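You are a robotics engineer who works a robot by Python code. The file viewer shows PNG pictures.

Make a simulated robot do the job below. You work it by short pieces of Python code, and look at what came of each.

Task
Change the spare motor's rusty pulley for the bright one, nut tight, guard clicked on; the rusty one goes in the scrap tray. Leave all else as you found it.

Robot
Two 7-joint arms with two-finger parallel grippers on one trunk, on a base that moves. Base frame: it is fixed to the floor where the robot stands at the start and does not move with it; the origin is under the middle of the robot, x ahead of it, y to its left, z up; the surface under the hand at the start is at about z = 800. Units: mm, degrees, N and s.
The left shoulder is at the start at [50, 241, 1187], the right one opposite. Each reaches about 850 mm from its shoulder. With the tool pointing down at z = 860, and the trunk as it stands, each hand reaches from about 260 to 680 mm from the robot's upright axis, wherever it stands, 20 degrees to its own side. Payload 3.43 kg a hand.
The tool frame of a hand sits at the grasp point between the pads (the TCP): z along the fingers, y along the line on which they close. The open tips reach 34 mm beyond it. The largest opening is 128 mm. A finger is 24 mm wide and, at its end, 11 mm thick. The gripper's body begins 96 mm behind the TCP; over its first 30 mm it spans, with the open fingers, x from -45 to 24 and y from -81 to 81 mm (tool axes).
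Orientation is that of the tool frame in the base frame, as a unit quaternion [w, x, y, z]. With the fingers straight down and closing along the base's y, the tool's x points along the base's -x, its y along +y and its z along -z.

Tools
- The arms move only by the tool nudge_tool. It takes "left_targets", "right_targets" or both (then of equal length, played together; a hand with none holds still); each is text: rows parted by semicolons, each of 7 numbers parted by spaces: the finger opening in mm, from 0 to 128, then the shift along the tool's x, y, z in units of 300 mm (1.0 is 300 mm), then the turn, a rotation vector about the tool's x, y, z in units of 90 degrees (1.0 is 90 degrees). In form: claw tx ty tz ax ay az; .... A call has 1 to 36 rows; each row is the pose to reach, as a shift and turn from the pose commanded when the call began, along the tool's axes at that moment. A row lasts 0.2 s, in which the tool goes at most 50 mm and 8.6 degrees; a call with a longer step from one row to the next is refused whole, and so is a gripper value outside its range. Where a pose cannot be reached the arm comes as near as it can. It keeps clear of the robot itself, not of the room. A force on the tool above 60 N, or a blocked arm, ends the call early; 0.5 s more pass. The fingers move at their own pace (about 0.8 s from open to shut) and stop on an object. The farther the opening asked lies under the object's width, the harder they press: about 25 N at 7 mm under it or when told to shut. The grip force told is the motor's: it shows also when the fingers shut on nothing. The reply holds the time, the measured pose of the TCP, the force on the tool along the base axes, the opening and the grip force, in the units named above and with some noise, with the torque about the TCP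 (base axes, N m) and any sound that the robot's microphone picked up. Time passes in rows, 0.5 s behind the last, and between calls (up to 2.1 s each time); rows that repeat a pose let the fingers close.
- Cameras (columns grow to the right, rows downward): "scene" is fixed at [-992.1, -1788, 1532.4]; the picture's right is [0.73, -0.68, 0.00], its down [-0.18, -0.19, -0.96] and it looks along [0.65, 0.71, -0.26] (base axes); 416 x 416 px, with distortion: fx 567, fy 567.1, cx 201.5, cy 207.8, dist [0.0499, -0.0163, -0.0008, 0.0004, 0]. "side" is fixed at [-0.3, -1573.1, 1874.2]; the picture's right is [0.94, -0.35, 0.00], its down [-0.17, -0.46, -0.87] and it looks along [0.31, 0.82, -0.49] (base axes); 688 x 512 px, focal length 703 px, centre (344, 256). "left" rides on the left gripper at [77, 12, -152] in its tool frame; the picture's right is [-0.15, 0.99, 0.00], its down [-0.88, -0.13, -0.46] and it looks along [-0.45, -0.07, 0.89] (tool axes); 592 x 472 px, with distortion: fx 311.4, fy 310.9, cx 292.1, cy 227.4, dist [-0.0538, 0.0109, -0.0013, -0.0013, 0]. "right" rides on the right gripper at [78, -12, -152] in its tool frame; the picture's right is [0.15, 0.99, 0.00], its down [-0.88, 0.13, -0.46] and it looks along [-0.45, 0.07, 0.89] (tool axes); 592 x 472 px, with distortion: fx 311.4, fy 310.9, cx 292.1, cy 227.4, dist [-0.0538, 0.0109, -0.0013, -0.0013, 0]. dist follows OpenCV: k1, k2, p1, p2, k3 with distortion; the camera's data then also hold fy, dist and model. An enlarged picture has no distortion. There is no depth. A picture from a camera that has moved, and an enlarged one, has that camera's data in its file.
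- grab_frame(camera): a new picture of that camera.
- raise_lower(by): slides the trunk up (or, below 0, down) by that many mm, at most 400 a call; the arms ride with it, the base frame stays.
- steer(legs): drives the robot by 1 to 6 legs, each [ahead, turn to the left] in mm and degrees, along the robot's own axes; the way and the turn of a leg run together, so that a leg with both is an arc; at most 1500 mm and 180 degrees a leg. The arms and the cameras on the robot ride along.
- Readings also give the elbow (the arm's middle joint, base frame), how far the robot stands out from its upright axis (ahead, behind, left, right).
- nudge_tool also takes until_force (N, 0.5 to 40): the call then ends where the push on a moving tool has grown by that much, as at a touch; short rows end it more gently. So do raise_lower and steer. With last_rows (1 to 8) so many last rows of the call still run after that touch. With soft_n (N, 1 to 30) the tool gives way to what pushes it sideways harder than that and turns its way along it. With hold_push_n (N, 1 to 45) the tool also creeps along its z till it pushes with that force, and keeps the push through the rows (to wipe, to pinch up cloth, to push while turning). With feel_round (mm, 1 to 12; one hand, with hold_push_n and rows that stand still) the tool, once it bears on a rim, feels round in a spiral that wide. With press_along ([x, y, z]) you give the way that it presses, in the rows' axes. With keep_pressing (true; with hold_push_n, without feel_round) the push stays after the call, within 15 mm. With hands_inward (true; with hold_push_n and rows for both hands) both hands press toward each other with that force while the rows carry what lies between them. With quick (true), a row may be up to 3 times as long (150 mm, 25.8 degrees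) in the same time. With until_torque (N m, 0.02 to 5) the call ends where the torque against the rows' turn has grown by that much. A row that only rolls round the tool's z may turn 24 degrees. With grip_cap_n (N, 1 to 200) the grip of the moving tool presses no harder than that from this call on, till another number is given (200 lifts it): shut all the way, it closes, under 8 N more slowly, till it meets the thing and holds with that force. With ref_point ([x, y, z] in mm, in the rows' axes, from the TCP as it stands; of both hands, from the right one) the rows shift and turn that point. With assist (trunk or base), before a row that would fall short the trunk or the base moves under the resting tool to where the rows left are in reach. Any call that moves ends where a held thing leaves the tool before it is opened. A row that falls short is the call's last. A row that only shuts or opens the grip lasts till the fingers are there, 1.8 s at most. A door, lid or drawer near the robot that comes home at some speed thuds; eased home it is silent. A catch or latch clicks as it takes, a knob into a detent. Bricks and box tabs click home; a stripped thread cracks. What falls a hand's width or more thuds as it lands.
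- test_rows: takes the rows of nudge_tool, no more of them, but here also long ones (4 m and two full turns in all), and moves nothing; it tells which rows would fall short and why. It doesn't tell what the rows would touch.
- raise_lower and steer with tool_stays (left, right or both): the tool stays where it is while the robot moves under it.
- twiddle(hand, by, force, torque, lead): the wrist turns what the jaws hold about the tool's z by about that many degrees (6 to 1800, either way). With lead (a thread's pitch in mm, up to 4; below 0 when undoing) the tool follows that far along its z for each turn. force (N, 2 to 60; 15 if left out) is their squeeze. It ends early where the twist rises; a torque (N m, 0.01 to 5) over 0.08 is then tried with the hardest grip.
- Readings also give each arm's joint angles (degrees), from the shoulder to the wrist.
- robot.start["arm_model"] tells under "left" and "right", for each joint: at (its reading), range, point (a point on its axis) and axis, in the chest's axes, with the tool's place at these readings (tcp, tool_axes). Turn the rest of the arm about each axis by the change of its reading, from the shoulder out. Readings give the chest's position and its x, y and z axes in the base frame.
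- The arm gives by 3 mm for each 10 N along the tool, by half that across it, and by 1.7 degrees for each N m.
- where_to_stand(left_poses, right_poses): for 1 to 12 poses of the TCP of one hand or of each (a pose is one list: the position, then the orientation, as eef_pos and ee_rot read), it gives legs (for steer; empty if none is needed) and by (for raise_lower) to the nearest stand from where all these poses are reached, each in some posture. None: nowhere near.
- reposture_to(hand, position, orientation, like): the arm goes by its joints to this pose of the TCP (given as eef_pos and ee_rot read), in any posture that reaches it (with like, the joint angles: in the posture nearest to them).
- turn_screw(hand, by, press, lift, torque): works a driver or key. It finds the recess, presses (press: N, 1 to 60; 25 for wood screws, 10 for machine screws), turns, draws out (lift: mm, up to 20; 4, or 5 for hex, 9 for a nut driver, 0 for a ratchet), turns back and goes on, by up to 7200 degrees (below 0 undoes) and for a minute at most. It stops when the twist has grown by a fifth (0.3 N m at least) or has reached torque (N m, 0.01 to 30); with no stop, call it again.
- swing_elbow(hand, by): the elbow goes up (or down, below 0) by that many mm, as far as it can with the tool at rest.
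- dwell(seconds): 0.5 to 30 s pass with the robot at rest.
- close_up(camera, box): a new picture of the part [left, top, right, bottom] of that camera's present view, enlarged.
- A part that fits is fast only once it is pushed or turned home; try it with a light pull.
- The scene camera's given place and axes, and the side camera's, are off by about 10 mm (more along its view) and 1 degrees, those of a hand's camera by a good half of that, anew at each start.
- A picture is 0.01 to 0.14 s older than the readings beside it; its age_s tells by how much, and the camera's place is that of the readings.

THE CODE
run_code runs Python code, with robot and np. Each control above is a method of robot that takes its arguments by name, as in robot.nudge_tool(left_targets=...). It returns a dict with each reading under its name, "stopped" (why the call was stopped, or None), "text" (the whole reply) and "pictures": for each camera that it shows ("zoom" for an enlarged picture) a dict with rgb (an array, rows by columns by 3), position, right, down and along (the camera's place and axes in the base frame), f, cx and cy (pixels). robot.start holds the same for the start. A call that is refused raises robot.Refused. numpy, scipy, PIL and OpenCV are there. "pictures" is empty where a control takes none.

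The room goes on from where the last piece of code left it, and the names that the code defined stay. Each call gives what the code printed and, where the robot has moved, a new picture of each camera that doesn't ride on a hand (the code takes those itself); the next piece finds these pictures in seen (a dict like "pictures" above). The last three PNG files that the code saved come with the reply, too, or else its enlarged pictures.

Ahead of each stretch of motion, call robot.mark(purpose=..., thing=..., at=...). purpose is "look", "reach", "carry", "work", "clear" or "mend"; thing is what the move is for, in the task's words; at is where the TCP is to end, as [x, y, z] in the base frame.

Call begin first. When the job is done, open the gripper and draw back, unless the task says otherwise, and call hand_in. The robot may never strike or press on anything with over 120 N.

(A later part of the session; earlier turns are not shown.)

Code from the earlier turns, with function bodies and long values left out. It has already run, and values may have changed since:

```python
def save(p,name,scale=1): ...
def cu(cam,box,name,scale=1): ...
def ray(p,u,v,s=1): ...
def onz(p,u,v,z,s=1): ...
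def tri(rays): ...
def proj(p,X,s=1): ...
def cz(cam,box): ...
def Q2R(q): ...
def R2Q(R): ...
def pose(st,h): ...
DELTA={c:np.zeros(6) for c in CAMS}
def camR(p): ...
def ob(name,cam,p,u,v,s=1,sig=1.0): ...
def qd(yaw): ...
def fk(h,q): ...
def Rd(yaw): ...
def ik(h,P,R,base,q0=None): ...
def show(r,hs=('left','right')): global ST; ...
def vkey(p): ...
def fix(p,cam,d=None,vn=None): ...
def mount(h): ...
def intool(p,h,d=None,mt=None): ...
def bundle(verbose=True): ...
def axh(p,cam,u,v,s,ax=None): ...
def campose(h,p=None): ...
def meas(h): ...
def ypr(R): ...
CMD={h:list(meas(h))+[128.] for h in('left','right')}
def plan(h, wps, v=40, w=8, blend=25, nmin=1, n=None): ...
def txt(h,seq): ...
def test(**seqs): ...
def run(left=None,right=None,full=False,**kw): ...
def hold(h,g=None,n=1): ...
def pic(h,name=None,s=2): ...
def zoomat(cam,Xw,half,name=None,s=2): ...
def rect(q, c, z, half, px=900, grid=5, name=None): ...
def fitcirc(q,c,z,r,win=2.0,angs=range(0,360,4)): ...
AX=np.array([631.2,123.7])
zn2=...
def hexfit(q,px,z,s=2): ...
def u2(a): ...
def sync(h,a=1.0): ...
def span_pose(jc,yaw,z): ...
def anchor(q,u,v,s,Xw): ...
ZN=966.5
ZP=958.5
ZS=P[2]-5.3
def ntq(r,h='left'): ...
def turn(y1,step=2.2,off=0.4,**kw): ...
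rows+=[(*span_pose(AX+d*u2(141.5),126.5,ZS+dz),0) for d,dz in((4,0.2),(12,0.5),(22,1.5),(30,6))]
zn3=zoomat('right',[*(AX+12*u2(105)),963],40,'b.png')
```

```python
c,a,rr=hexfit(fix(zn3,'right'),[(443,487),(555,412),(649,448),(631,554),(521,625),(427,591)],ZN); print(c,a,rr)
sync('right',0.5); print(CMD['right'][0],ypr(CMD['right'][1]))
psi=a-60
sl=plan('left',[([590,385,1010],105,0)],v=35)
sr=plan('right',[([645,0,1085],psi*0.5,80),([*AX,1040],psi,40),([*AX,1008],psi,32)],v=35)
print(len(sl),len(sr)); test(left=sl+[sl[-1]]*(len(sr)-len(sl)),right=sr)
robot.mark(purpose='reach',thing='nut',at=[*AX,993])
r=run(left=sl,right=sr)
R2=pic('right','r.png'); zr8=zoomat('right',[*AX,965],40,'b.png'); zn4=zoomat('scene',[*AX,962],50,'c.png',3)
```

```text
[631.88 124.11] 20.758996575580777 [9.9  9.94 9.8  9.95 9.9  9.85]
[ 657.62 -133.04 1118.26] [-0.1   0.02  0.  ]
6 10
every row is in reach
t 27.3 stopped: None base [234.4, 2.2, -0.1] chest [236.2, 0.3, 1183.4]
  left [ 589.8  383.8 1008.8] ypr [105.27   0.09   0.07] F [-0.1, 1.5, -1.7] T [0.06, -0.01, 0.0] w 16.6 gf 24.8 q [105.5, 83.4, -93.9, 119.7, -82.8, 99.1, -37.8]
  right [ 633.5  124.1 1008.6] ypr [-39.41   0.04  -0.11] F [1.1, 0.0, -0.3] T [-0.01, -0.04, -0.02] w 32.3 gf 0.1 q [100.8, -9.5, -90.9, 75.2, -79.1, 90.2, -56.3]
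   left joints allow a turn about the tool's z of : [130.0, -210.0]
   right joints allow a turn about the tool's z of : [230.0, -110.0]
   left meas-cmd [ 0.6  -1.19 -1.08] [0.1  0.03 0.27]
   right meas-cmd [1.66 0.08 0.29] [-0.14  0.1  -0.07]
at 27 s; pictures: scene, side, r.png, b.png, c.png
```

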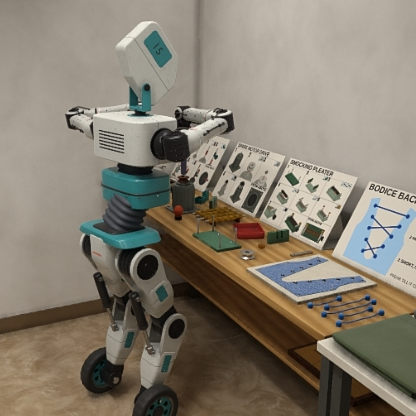

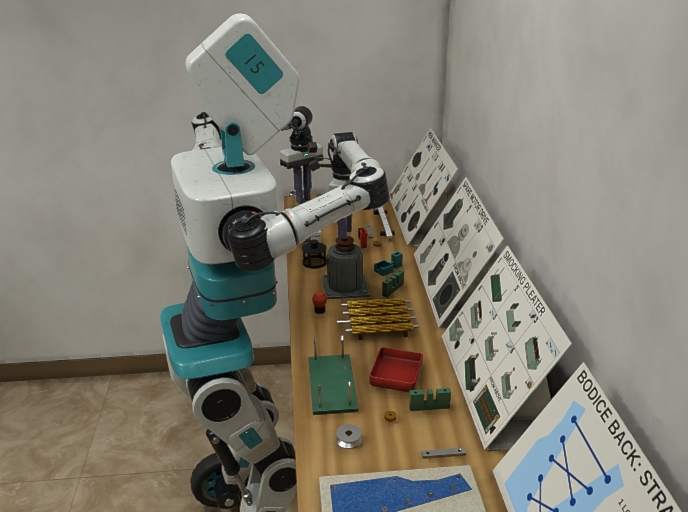

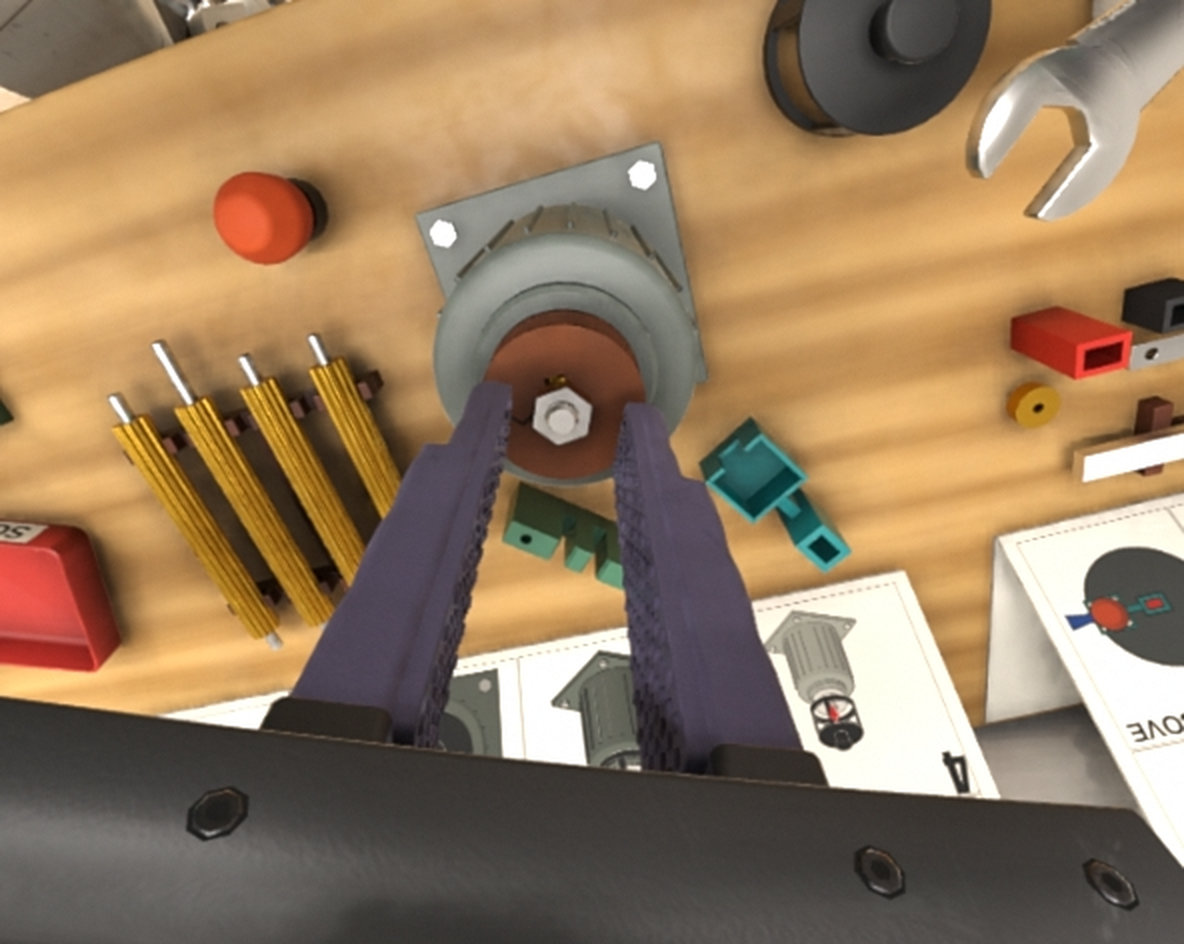

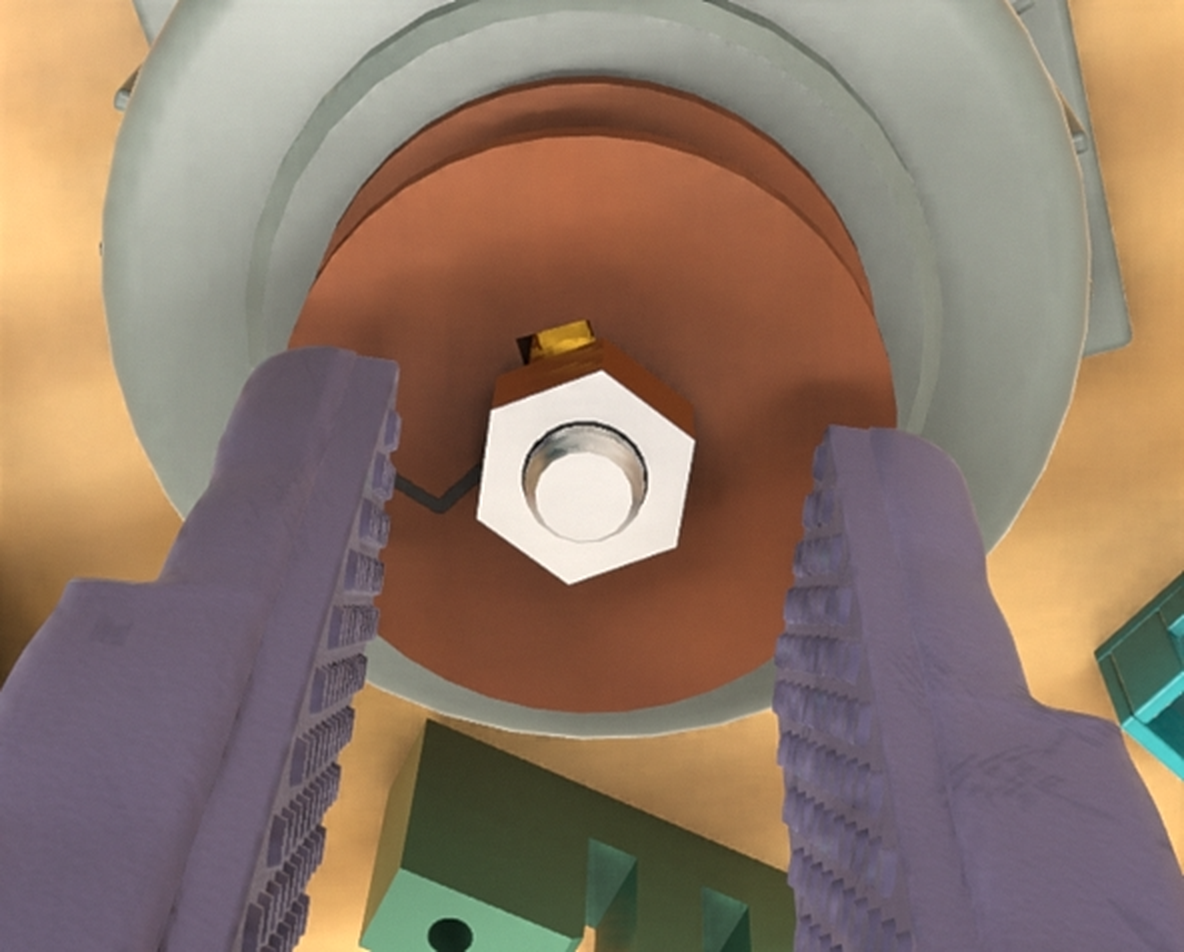

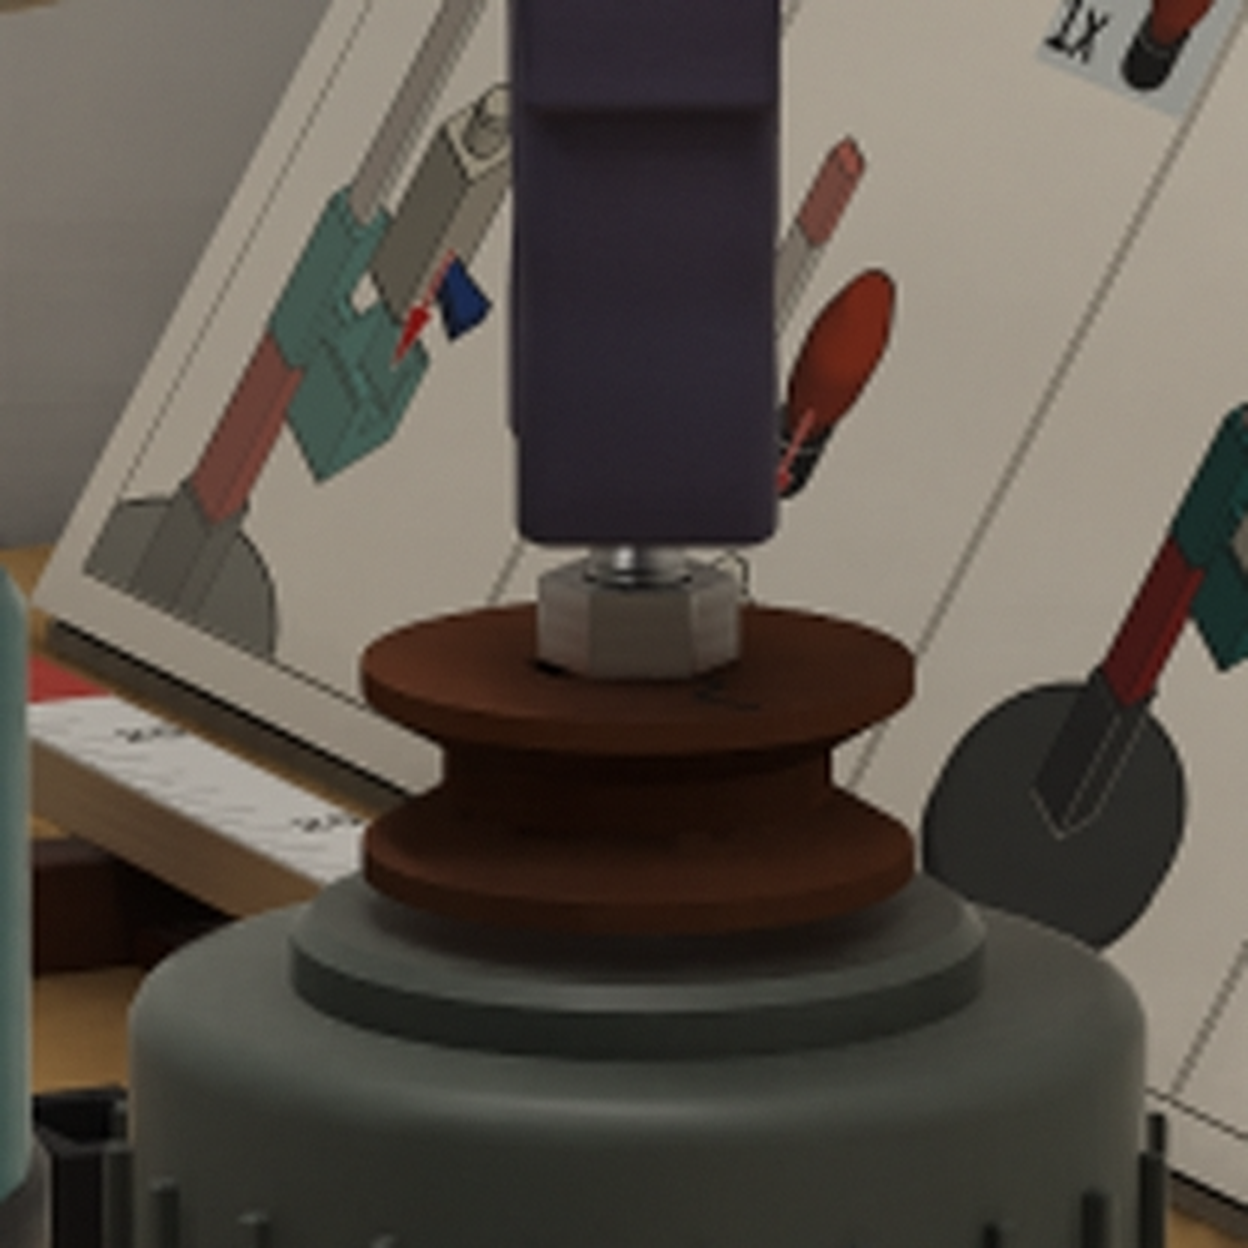

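```python
qt=intool(zr8,'right')
print('finger corners',onz(qt,398,360,33.7,2),onz(qt,831,425,33.7,2))
for z_ in (48,49,50,51): print(z_,fitcirc(qt,[1,0],z_,27,1.5))
npx=[(490,410),(602,371),(695,440),(678,547),(569,584),(476,518)]
for z_ in (40,41,42): print(z_,hexfit(qt,npx,z_))
zsd=zoomat('side',[*AX,965],45,'a.png')
zr9=cu('right',[190,60,440,300],'b.png',2)
qs=anchor(fix(zn4,'scene'),638.5,664,3,[*AX,ZP]); P,R=meas('right')
print('tip z',axh(dict(zn4),'scene',648,547,3,(P+R.apply([0,-25,0]))[:2]),'pulley top',axh(zn4,'scene',638.5,664,3))
```

```text
finger corners [ 12.46 -17.17  33.7 ] [12.27 17.53 33.7 ]
48 (array([ 2.01, -1.02, 26.86]), 51, 90)
49 (array([ 1.64, -1.02, 26.97]), 65, 89)
50 (array([ 1.23, -0.98, 27.11]), 61, 89)
51 (array([ 0.82, -0.96, 27.25]), 60, 88)
40 (array([ 1.89, -1.01]), np.float64(0.05972325390886828), array([9.94, 9.76, 9.84, 9.97, 9.82, 9.89]))
41 (array([ 1.46, -0.97]), np.float64(0.05972325390887472), array([ 9.99,  9.82,  9.9 , 10.03,  9.87,  9.95]))
42 (array([ 1.03, -0.94]), np.float64(0.0597232539088765), array([10.05,  9.87,  9.95, 10.09,  9.93, 10.  ]))
tip z (np.float64(974.6), 1.1) pulley top (np.float64(957.6), 0.2)
at 27 s; pictures: a.png, b.png
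```

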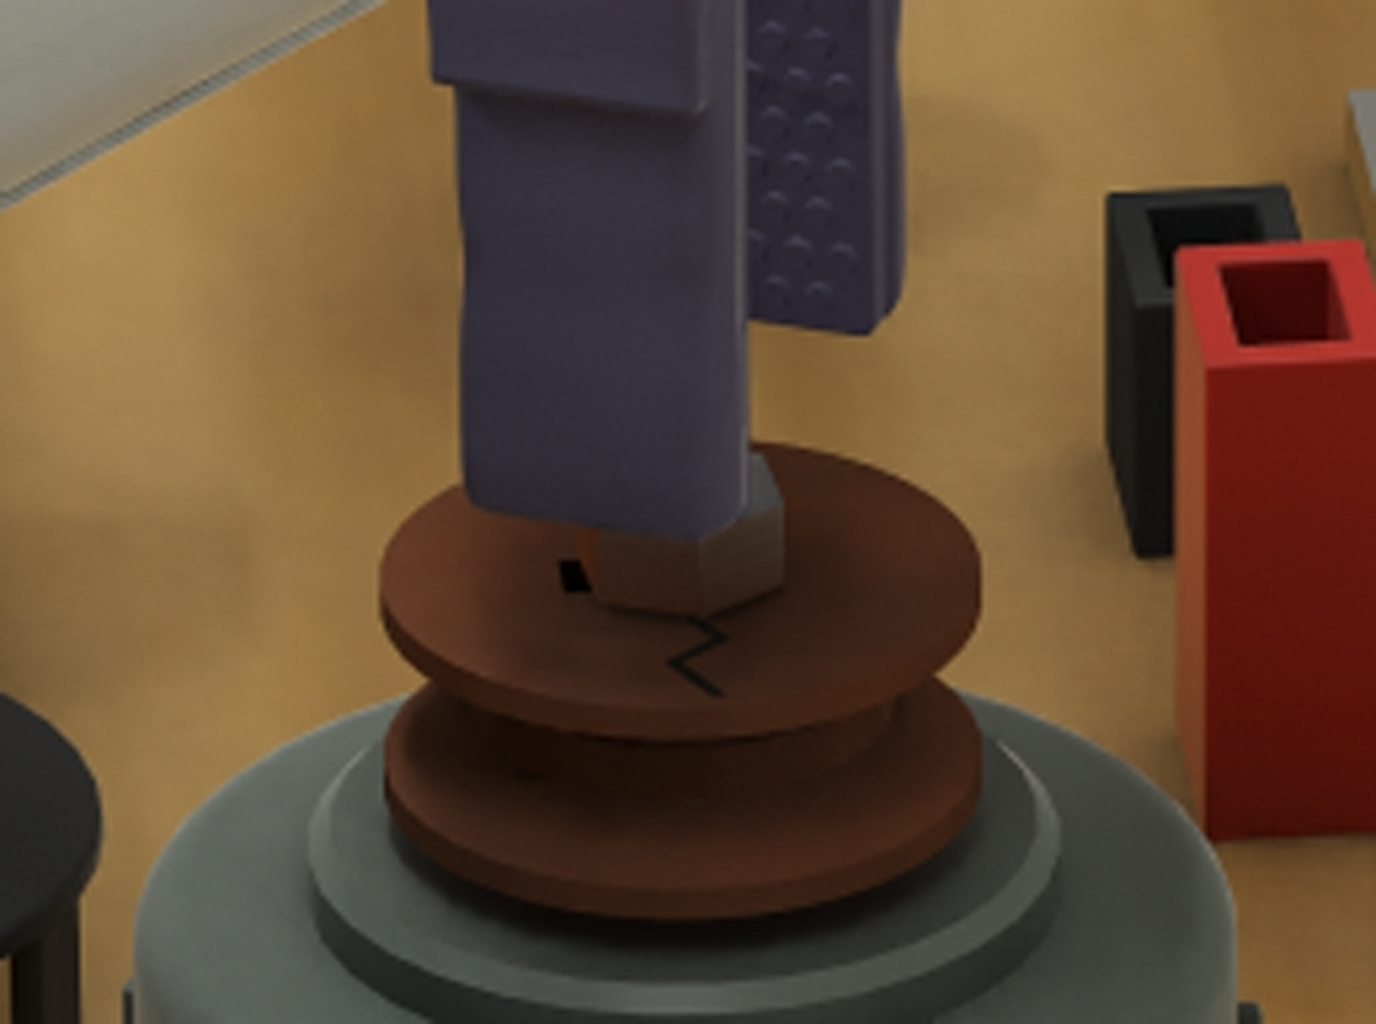

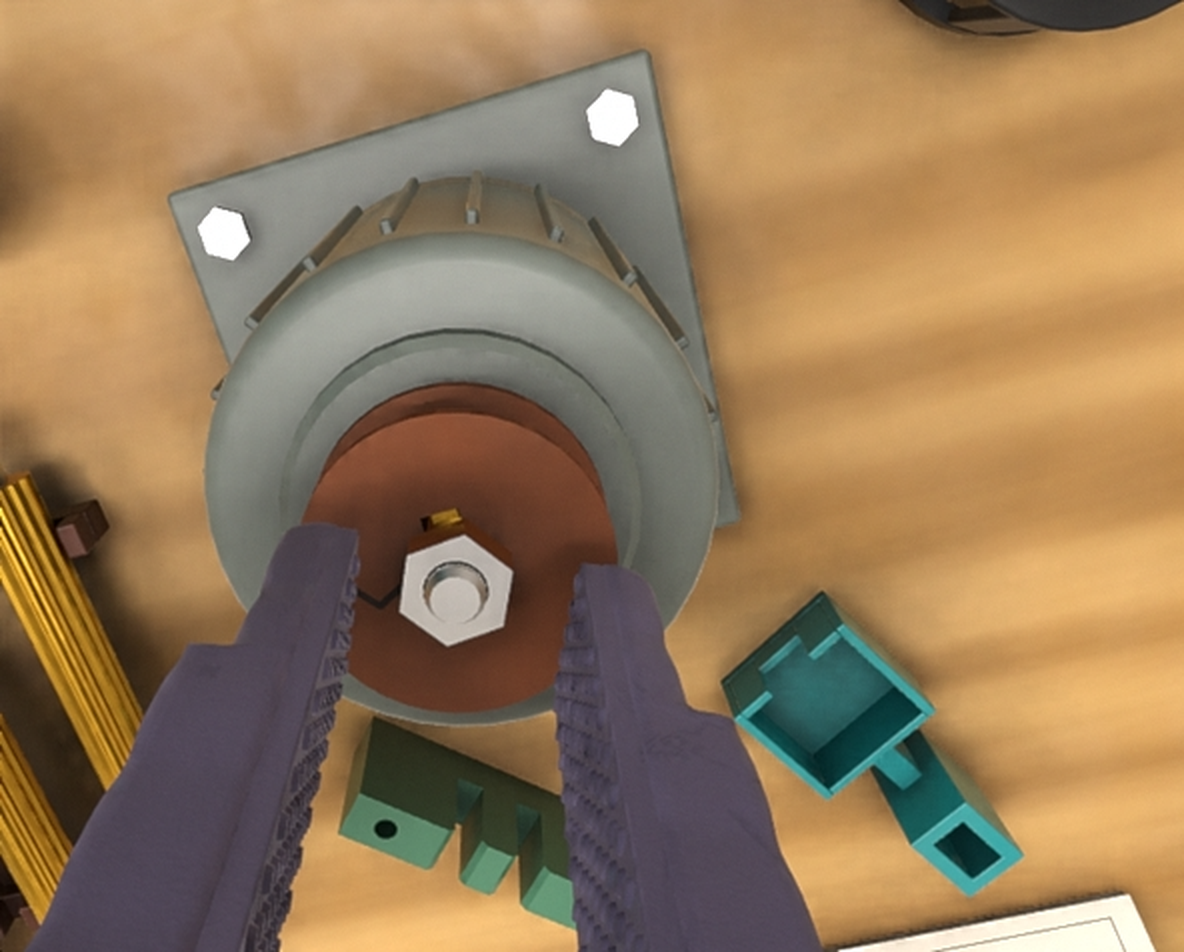

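```python
ob('boltNL','right',zr9,612,117,2);ob('boltNR','right',zr9,224,233,2);ob('g1','right',zr9,386,829,2);ob('teal','right',zr9,968,851,2);ob('brass1','right',R2,1038.5,408,2,.6);ob('redtube','right',R2,1103,354,2,.6);ob('barh','right',R2,1151.5,353.5,2,.6)
X=bundle(False); print(DELTA['right'],DELTA['left'],(X['boltNL']+X['boltFR']+X['boltFL']+X['boltNR'])/4,X['bright'])
qt=intool(zr8,'right'); print('finger corners',onz(qt,398,360,33.7,2),onz(qt,831,425,33.7,2),fitcirc(qt,[1,0],50.5,27,1.5))
P,R,g=CMD['right']; Pn=P+R.apply([0.7,-1.15,15.3])
r=run(right=[(P+R.apply([0.7,-1.15,7]),R,29),(P+R.apply([0.7,-1.15,13]),R,26),(Pn,R,25)])
zr8b=zoomat('right',[*AX,965],40,'b.png'); zn4=zoomat('scene',[*AX,962],50,'c.png',3); zsd=zoomat('side',[*AX,965],45,'a.png')
print(fitcirc(intool(zr8b,'right'),[0,0],35.2,27,1.5))
```

```text
[ 3.93 -4.05 12.23  0.68  0.56 -0.36] [ 0.95 -1.2   6.55  0.5  -0.43  0.38] [630.52 124.   814.  ] [ 410.58 -486.    821.02]
finger corners [ 12.18 -17.34  33.7 ] [11.93 17.34 33.7 ] (array([ 0.84, -1.12, 27.13]), 59, 89)
t 28.2 stopped: None base [234.4, 2.2, -0.1] chest [236.2, 0.4, 1183.4]
  right [630.2 122.9 993.4] ypr [-39.26  -0.07  -0.15] F [-0.4, -0.1, 0.5] T [0.01, -0.02, -0.02] w 26.5 gf 0.0 q [99.5, -9.1, -92.0, 76.4, -80.0, 89.0, -55.7]
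   right joints allow a turn about the tool's z of : [230.0, -110.0]
   right meas-cmd [ 1.   -0.53  0.41] [-0.18  0.04 -0.  ]
(array([-0.2 ,  0.41, 27.64]), 38, 90)
at 28 s; pictures: scene, side, b.png, c.png, a.png
```

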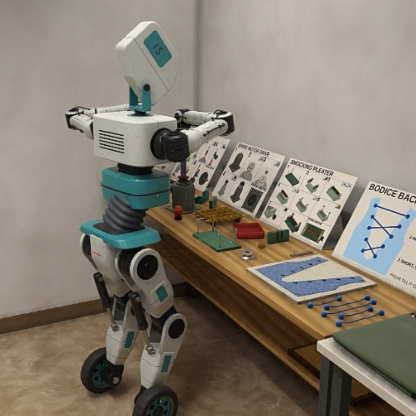

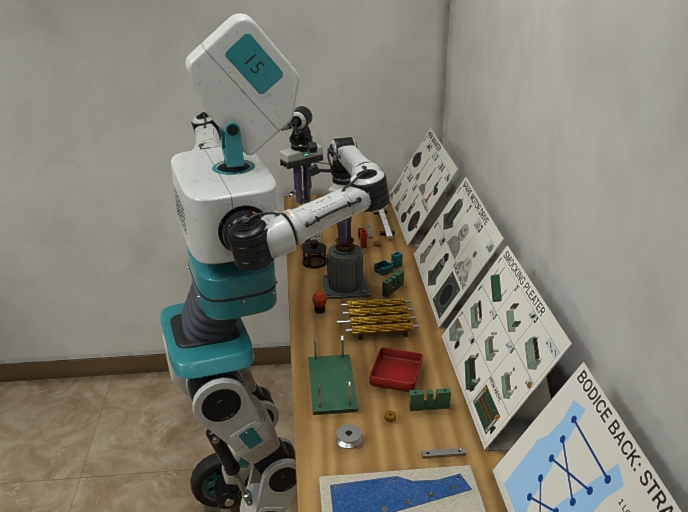

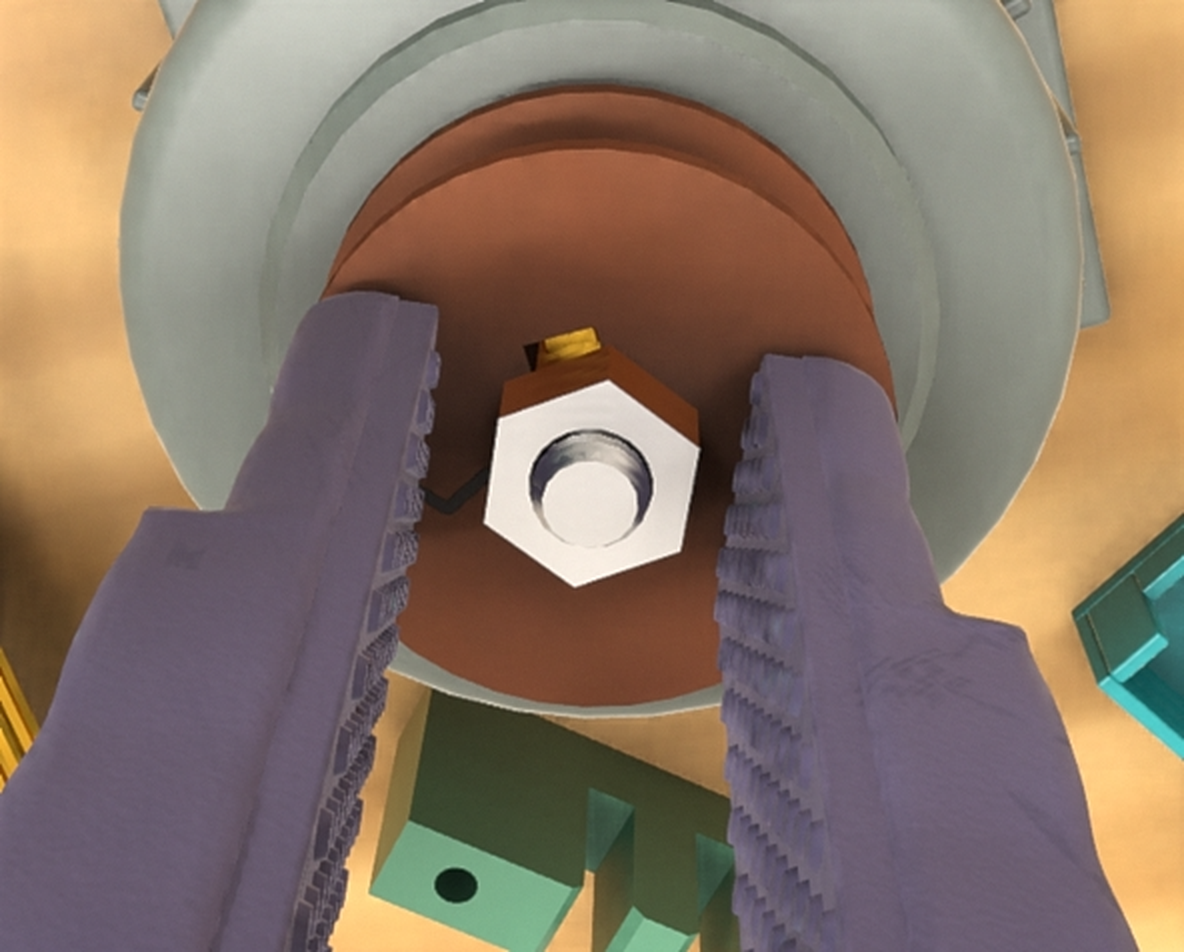

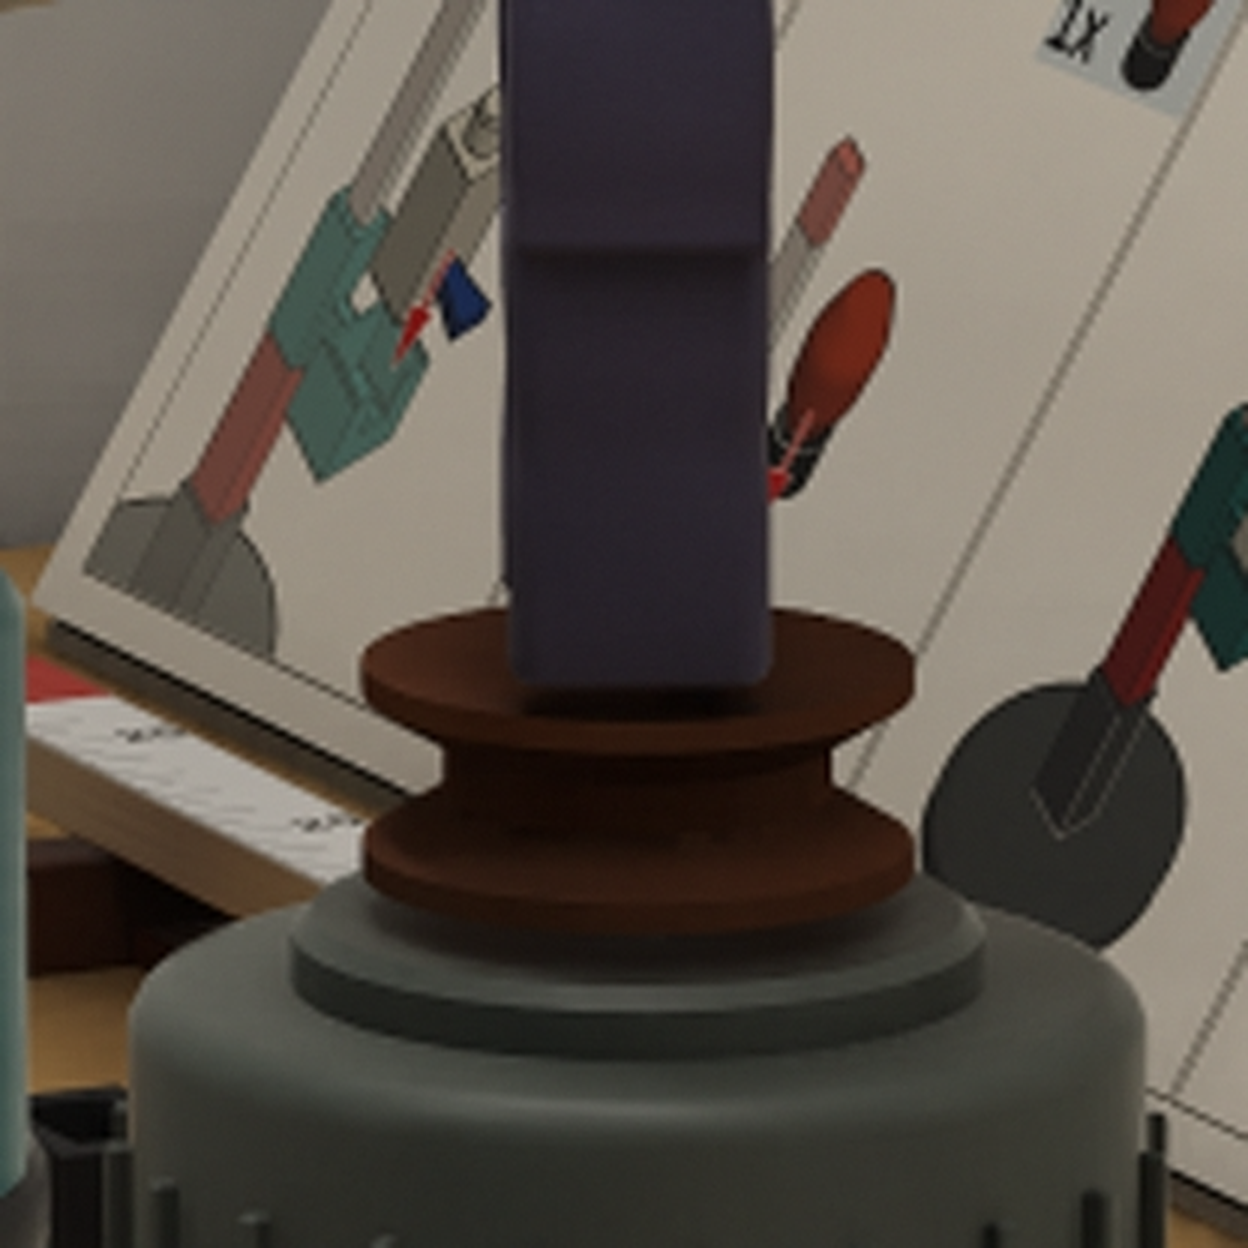

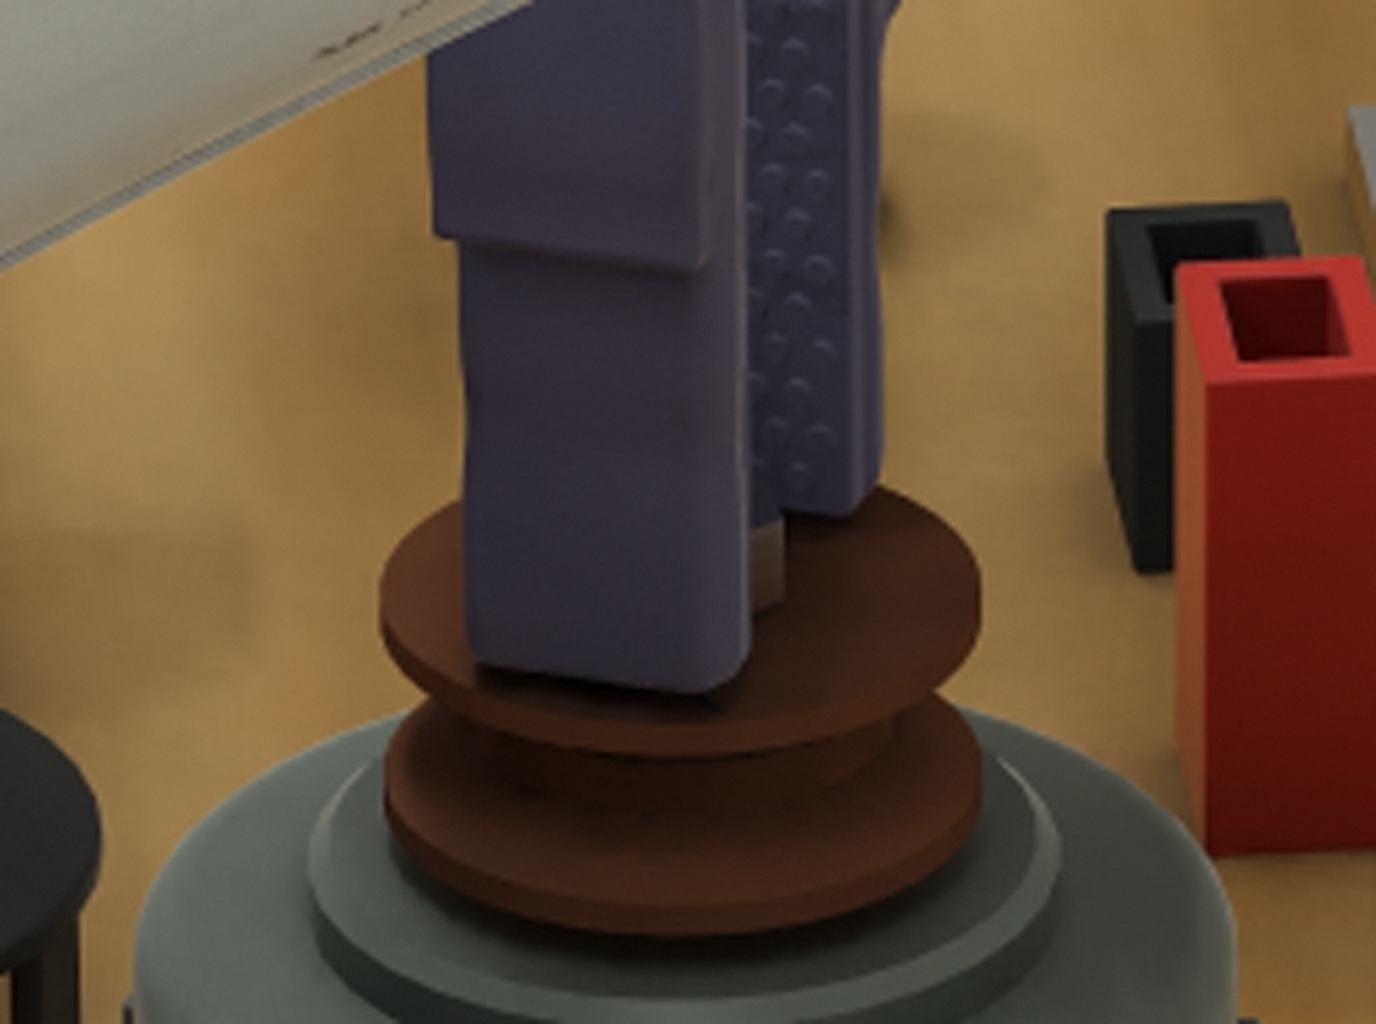

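```python
NUT0=[np.array(CMD['right'][0]),CMD['right'][1]]; print(NUT0[0])
robot.mark(purpose='work',thing='nut',at=[*AX,1005])
r=robot.twiddle(hand='right',by=-360,force=15,lead=-1.5); print(r['text']); show(r,['right'])
zr8c=zoomat('right',[*AX,965],40,'b.png'); zn5=zoomat('scene',[*AX,962],50,'c.png',3); zsd=zoomat('side',[*AX,965],45,'a.png')
```

```text
[629.93 123.25 992.7 ]
t: 46.0
left_eef_pos: [589.9, 383.9, 1008.7]
left_ee_rot: [0.0, 0.795, -0.607, -0.001]
left_force: [0.0, 0.1, -1.1]
left_mean force: [-0.07, 0.07, -1.44]
left_wrist_torque: [0.05, 0.01, -0.02]
left_gripper_width: 16.6
left_gripper_force: 25.1
left_joint angles: [105.5, 83.4, -94.0, 119.7, -82.8, 99.0, -37.8]
left_elbow: [341.7, 543.5, 1197.1]
right_eef_pos: [629.6, 124.5, 996.7]
right_ee_rot: [0.001, 0.336, 0.942, 0.0]
right_force: [-0.6, -0.9, 0.3]
right_mean force: [-0.07, -0.18, -3.07]
right_wrist_torque: [-0.02, -0.01, 0.02]
right_gripper_width: 26.6
right_gripper_force: 0.0
right_joint angles: [98.1, -9.3, -89.8, 76.2, -82.0, 91.0, -55.3]
right_elbow: [585.7, -170.3, 1226.8]
trunk travel left (down, up): [-354.0, 47.0]
robot x, y, heading: [234.4, 2.3, -0.1]
stands out: [452.0, 280.0, 609.0, 299.0]
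chest position: [236.3, 0.4, 1183.4]
chest axes: [[1.0, -0.0038, -0.0002], [0.0038, 1.0, -0.0001], [0.0002, 0.0, 1.0]]
fingers rolled: -360.0
strokes: 4
t 46.0 stopped: None base [234.4, 2.3, -0.1] chest [236.3, 0.4, 1183.4]
  right [629.6 124.5 996.7] ypr [-39.26  -0.11  -0.04] F [-0.6, -0.9, 0.3] T [-0.02, -0.01, 0.02] w 26.6 gf 0.0 q [98.1, -9.3, -89.8, 76.2, -82.0, 91.0, -55.3]
   left_mean force : [-0.07, 0.07, -1.44]
   right_mean force : [-0.07, -0.18, -3.07]
   fingers rolled : -360.0
   strokes : 4
at 46 s; pictures: scene, side, b.png, c.png, a.png
```

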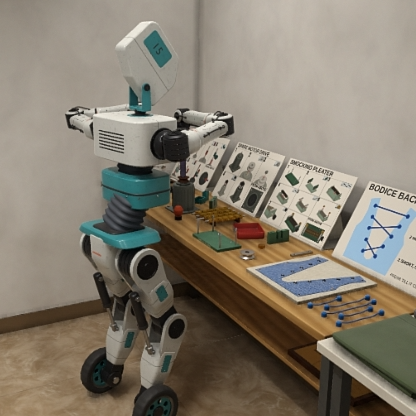

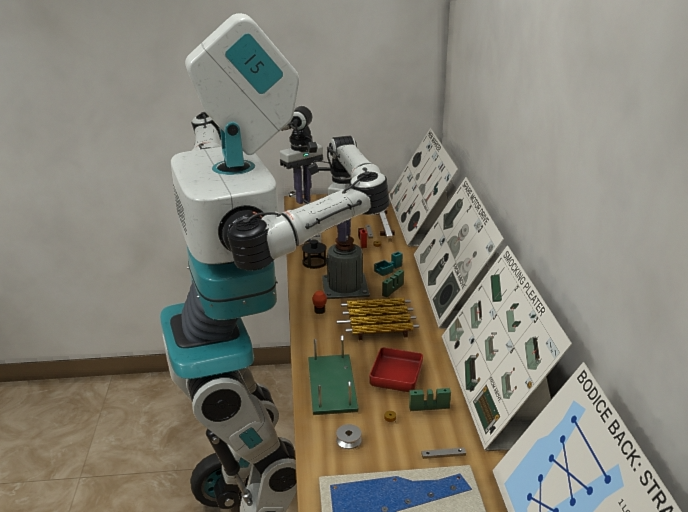

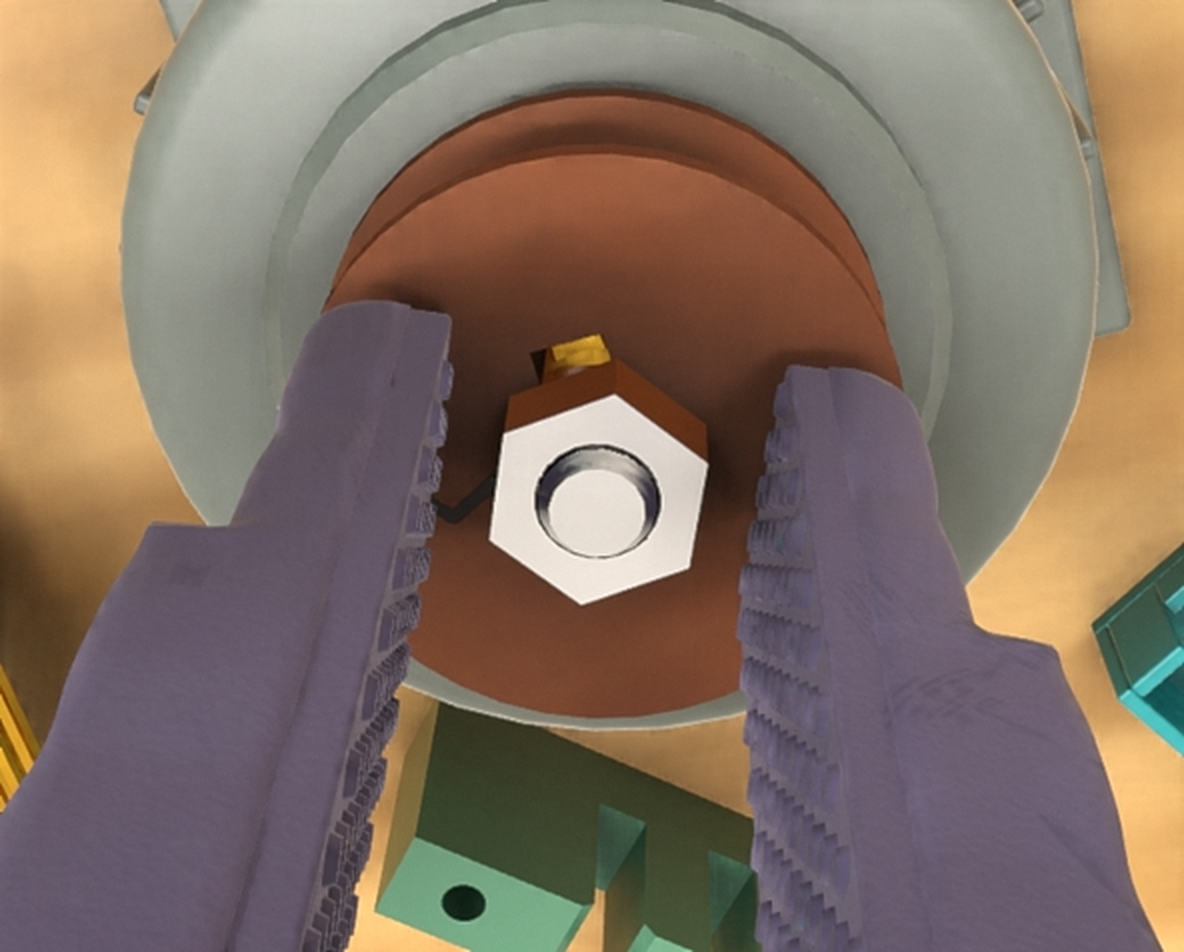

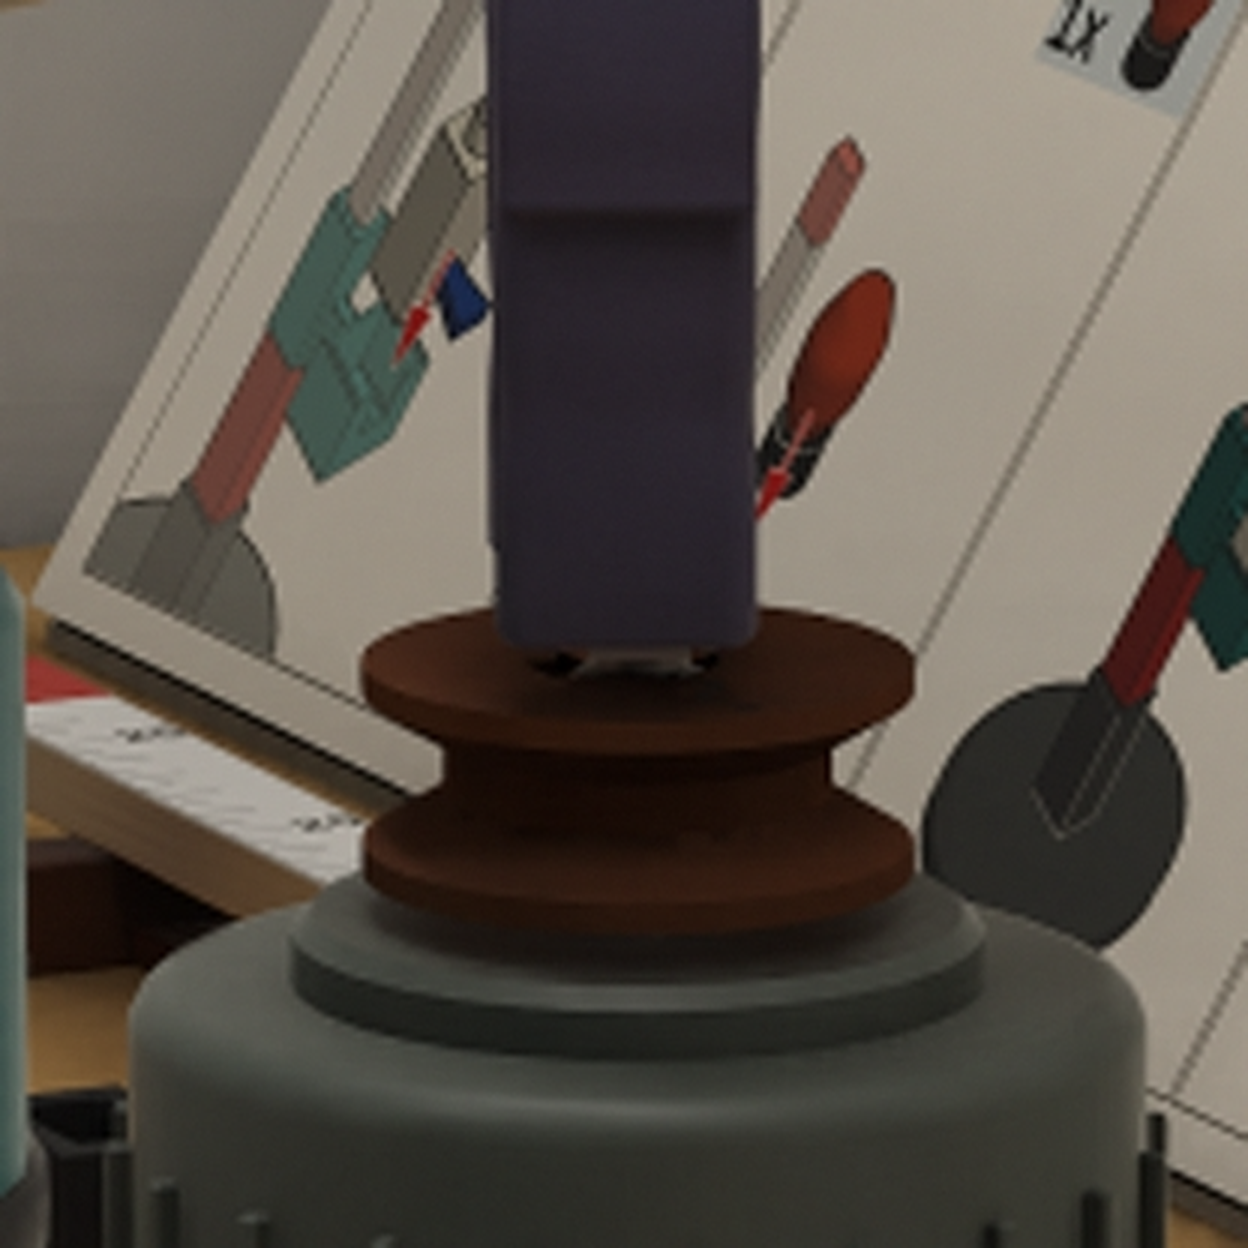

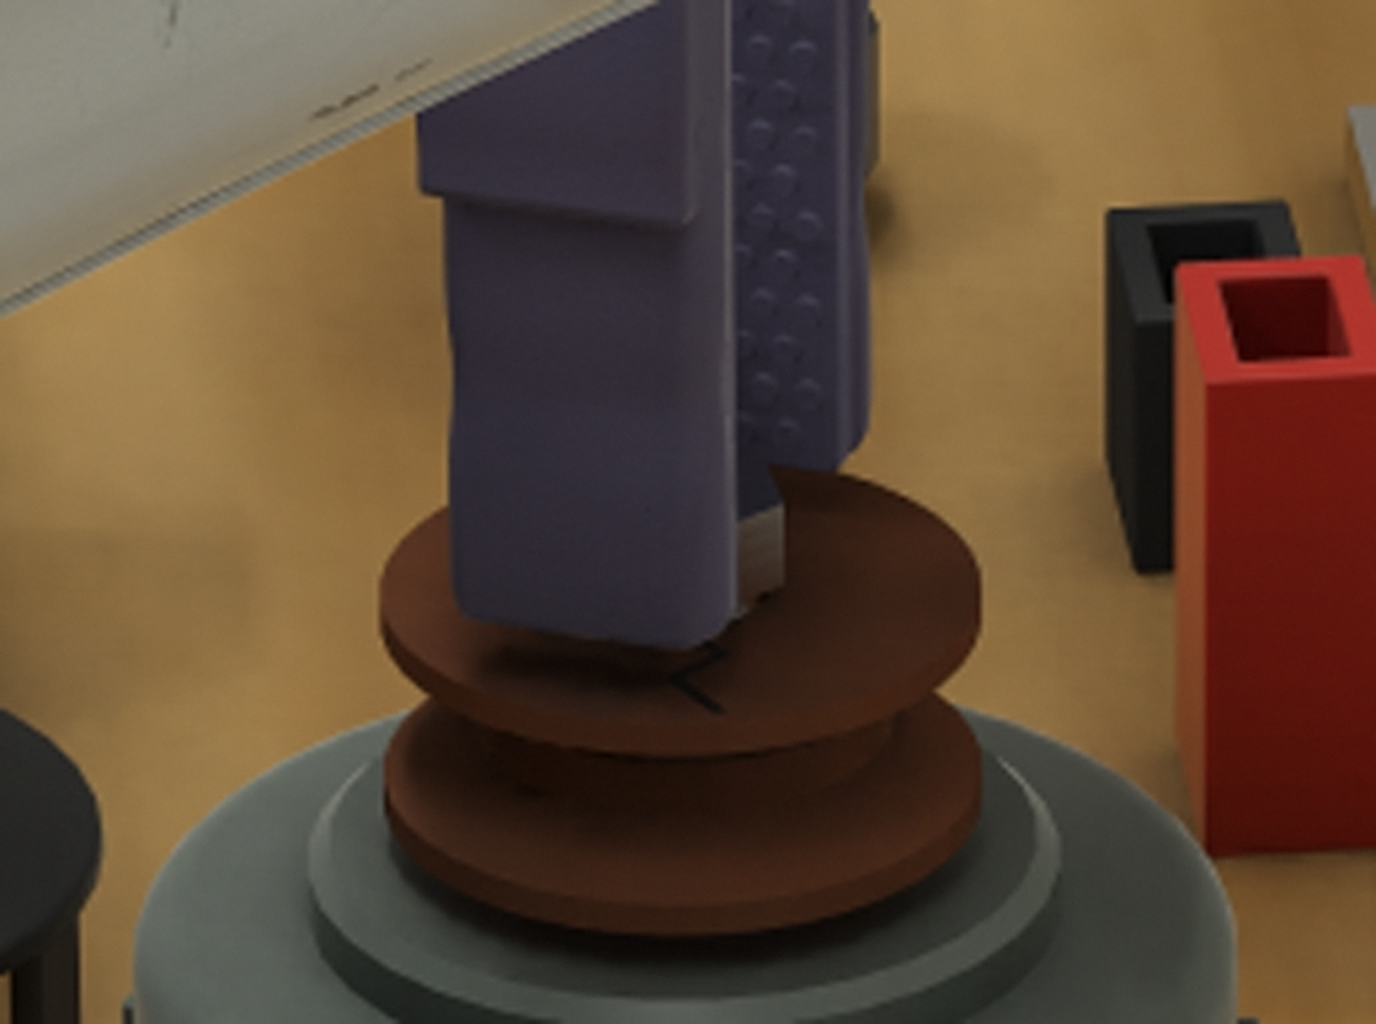

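```python
qt=intool(zr8c,'right'); print(fitcirc(qt,[-1,0],39.4,27,1.2)); print(hexfit(qt,[(503,434),(615,393),(708,464),(690,567),(581,605),(489,540)],29.8))
print('stud top',axh(zn2,'scene',425,326,2),'pulley top',axh(zn2,'scene',425,412,2))
CMD['right']=[NUT0[0]+NUT0[1].apply([1.3,0.6,-3.9]),NUT0[1],26.6]; print(CMD['right'][0],meas('right')[0])
NXY=(NUT0[0]+NUT0[1].apply([0,0.4,0]))[:2]; NZ=NUT0[0][2]+1.5; Y0=ypr(NUT0[1])[0]
def roll(y0,y1,z0,z1,g,xy=None):
    xy=NXY if xy is None else xy; n=int(np.ceil(abs(y1-y0)/23.5))
    return [(np.array([*xy,z0+(z1-z0)*i/n]),Rd(y0+(y1-y0)*i/n),g) for i in range(1,n+1)]
seq=[(np.array([*NXY,NZ]),Rd(Y0-8),27)]+roll(Y0-8,Y0-180,NZ,NZ,27)
test(right=seq+roll(Y0-180,Y0+90,NZ,NZ+1.2,27)+roll(Y0+90,Y0-210,NZ+1.2,NZ+1.2,27))
```

```text
(array([-1.03, -0.11, 27.03]), 49, 84)
(array([-1.29, -0.07]), np.float64(0.1445121482317217), array([9.95, 9.99, 9.89, 9.95, 9.94, 9.94]))
stud top (np.float64(970.0), 0.6) pulley top (np.float64(957.1), 0.6)
[629.3  124.54 996.6 ] [630.54 124.55 997.24]
right hand would fall short: row 33, 34 (row 33: joint 7 at its end (1 is at the shoulder); short by 0.0 mm and 56.0 degrees; another posture of the arm reaches the last pose; with assist the robot looks for a place from which the rows are in reach)
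at 46 s; pictures: scene, side
```

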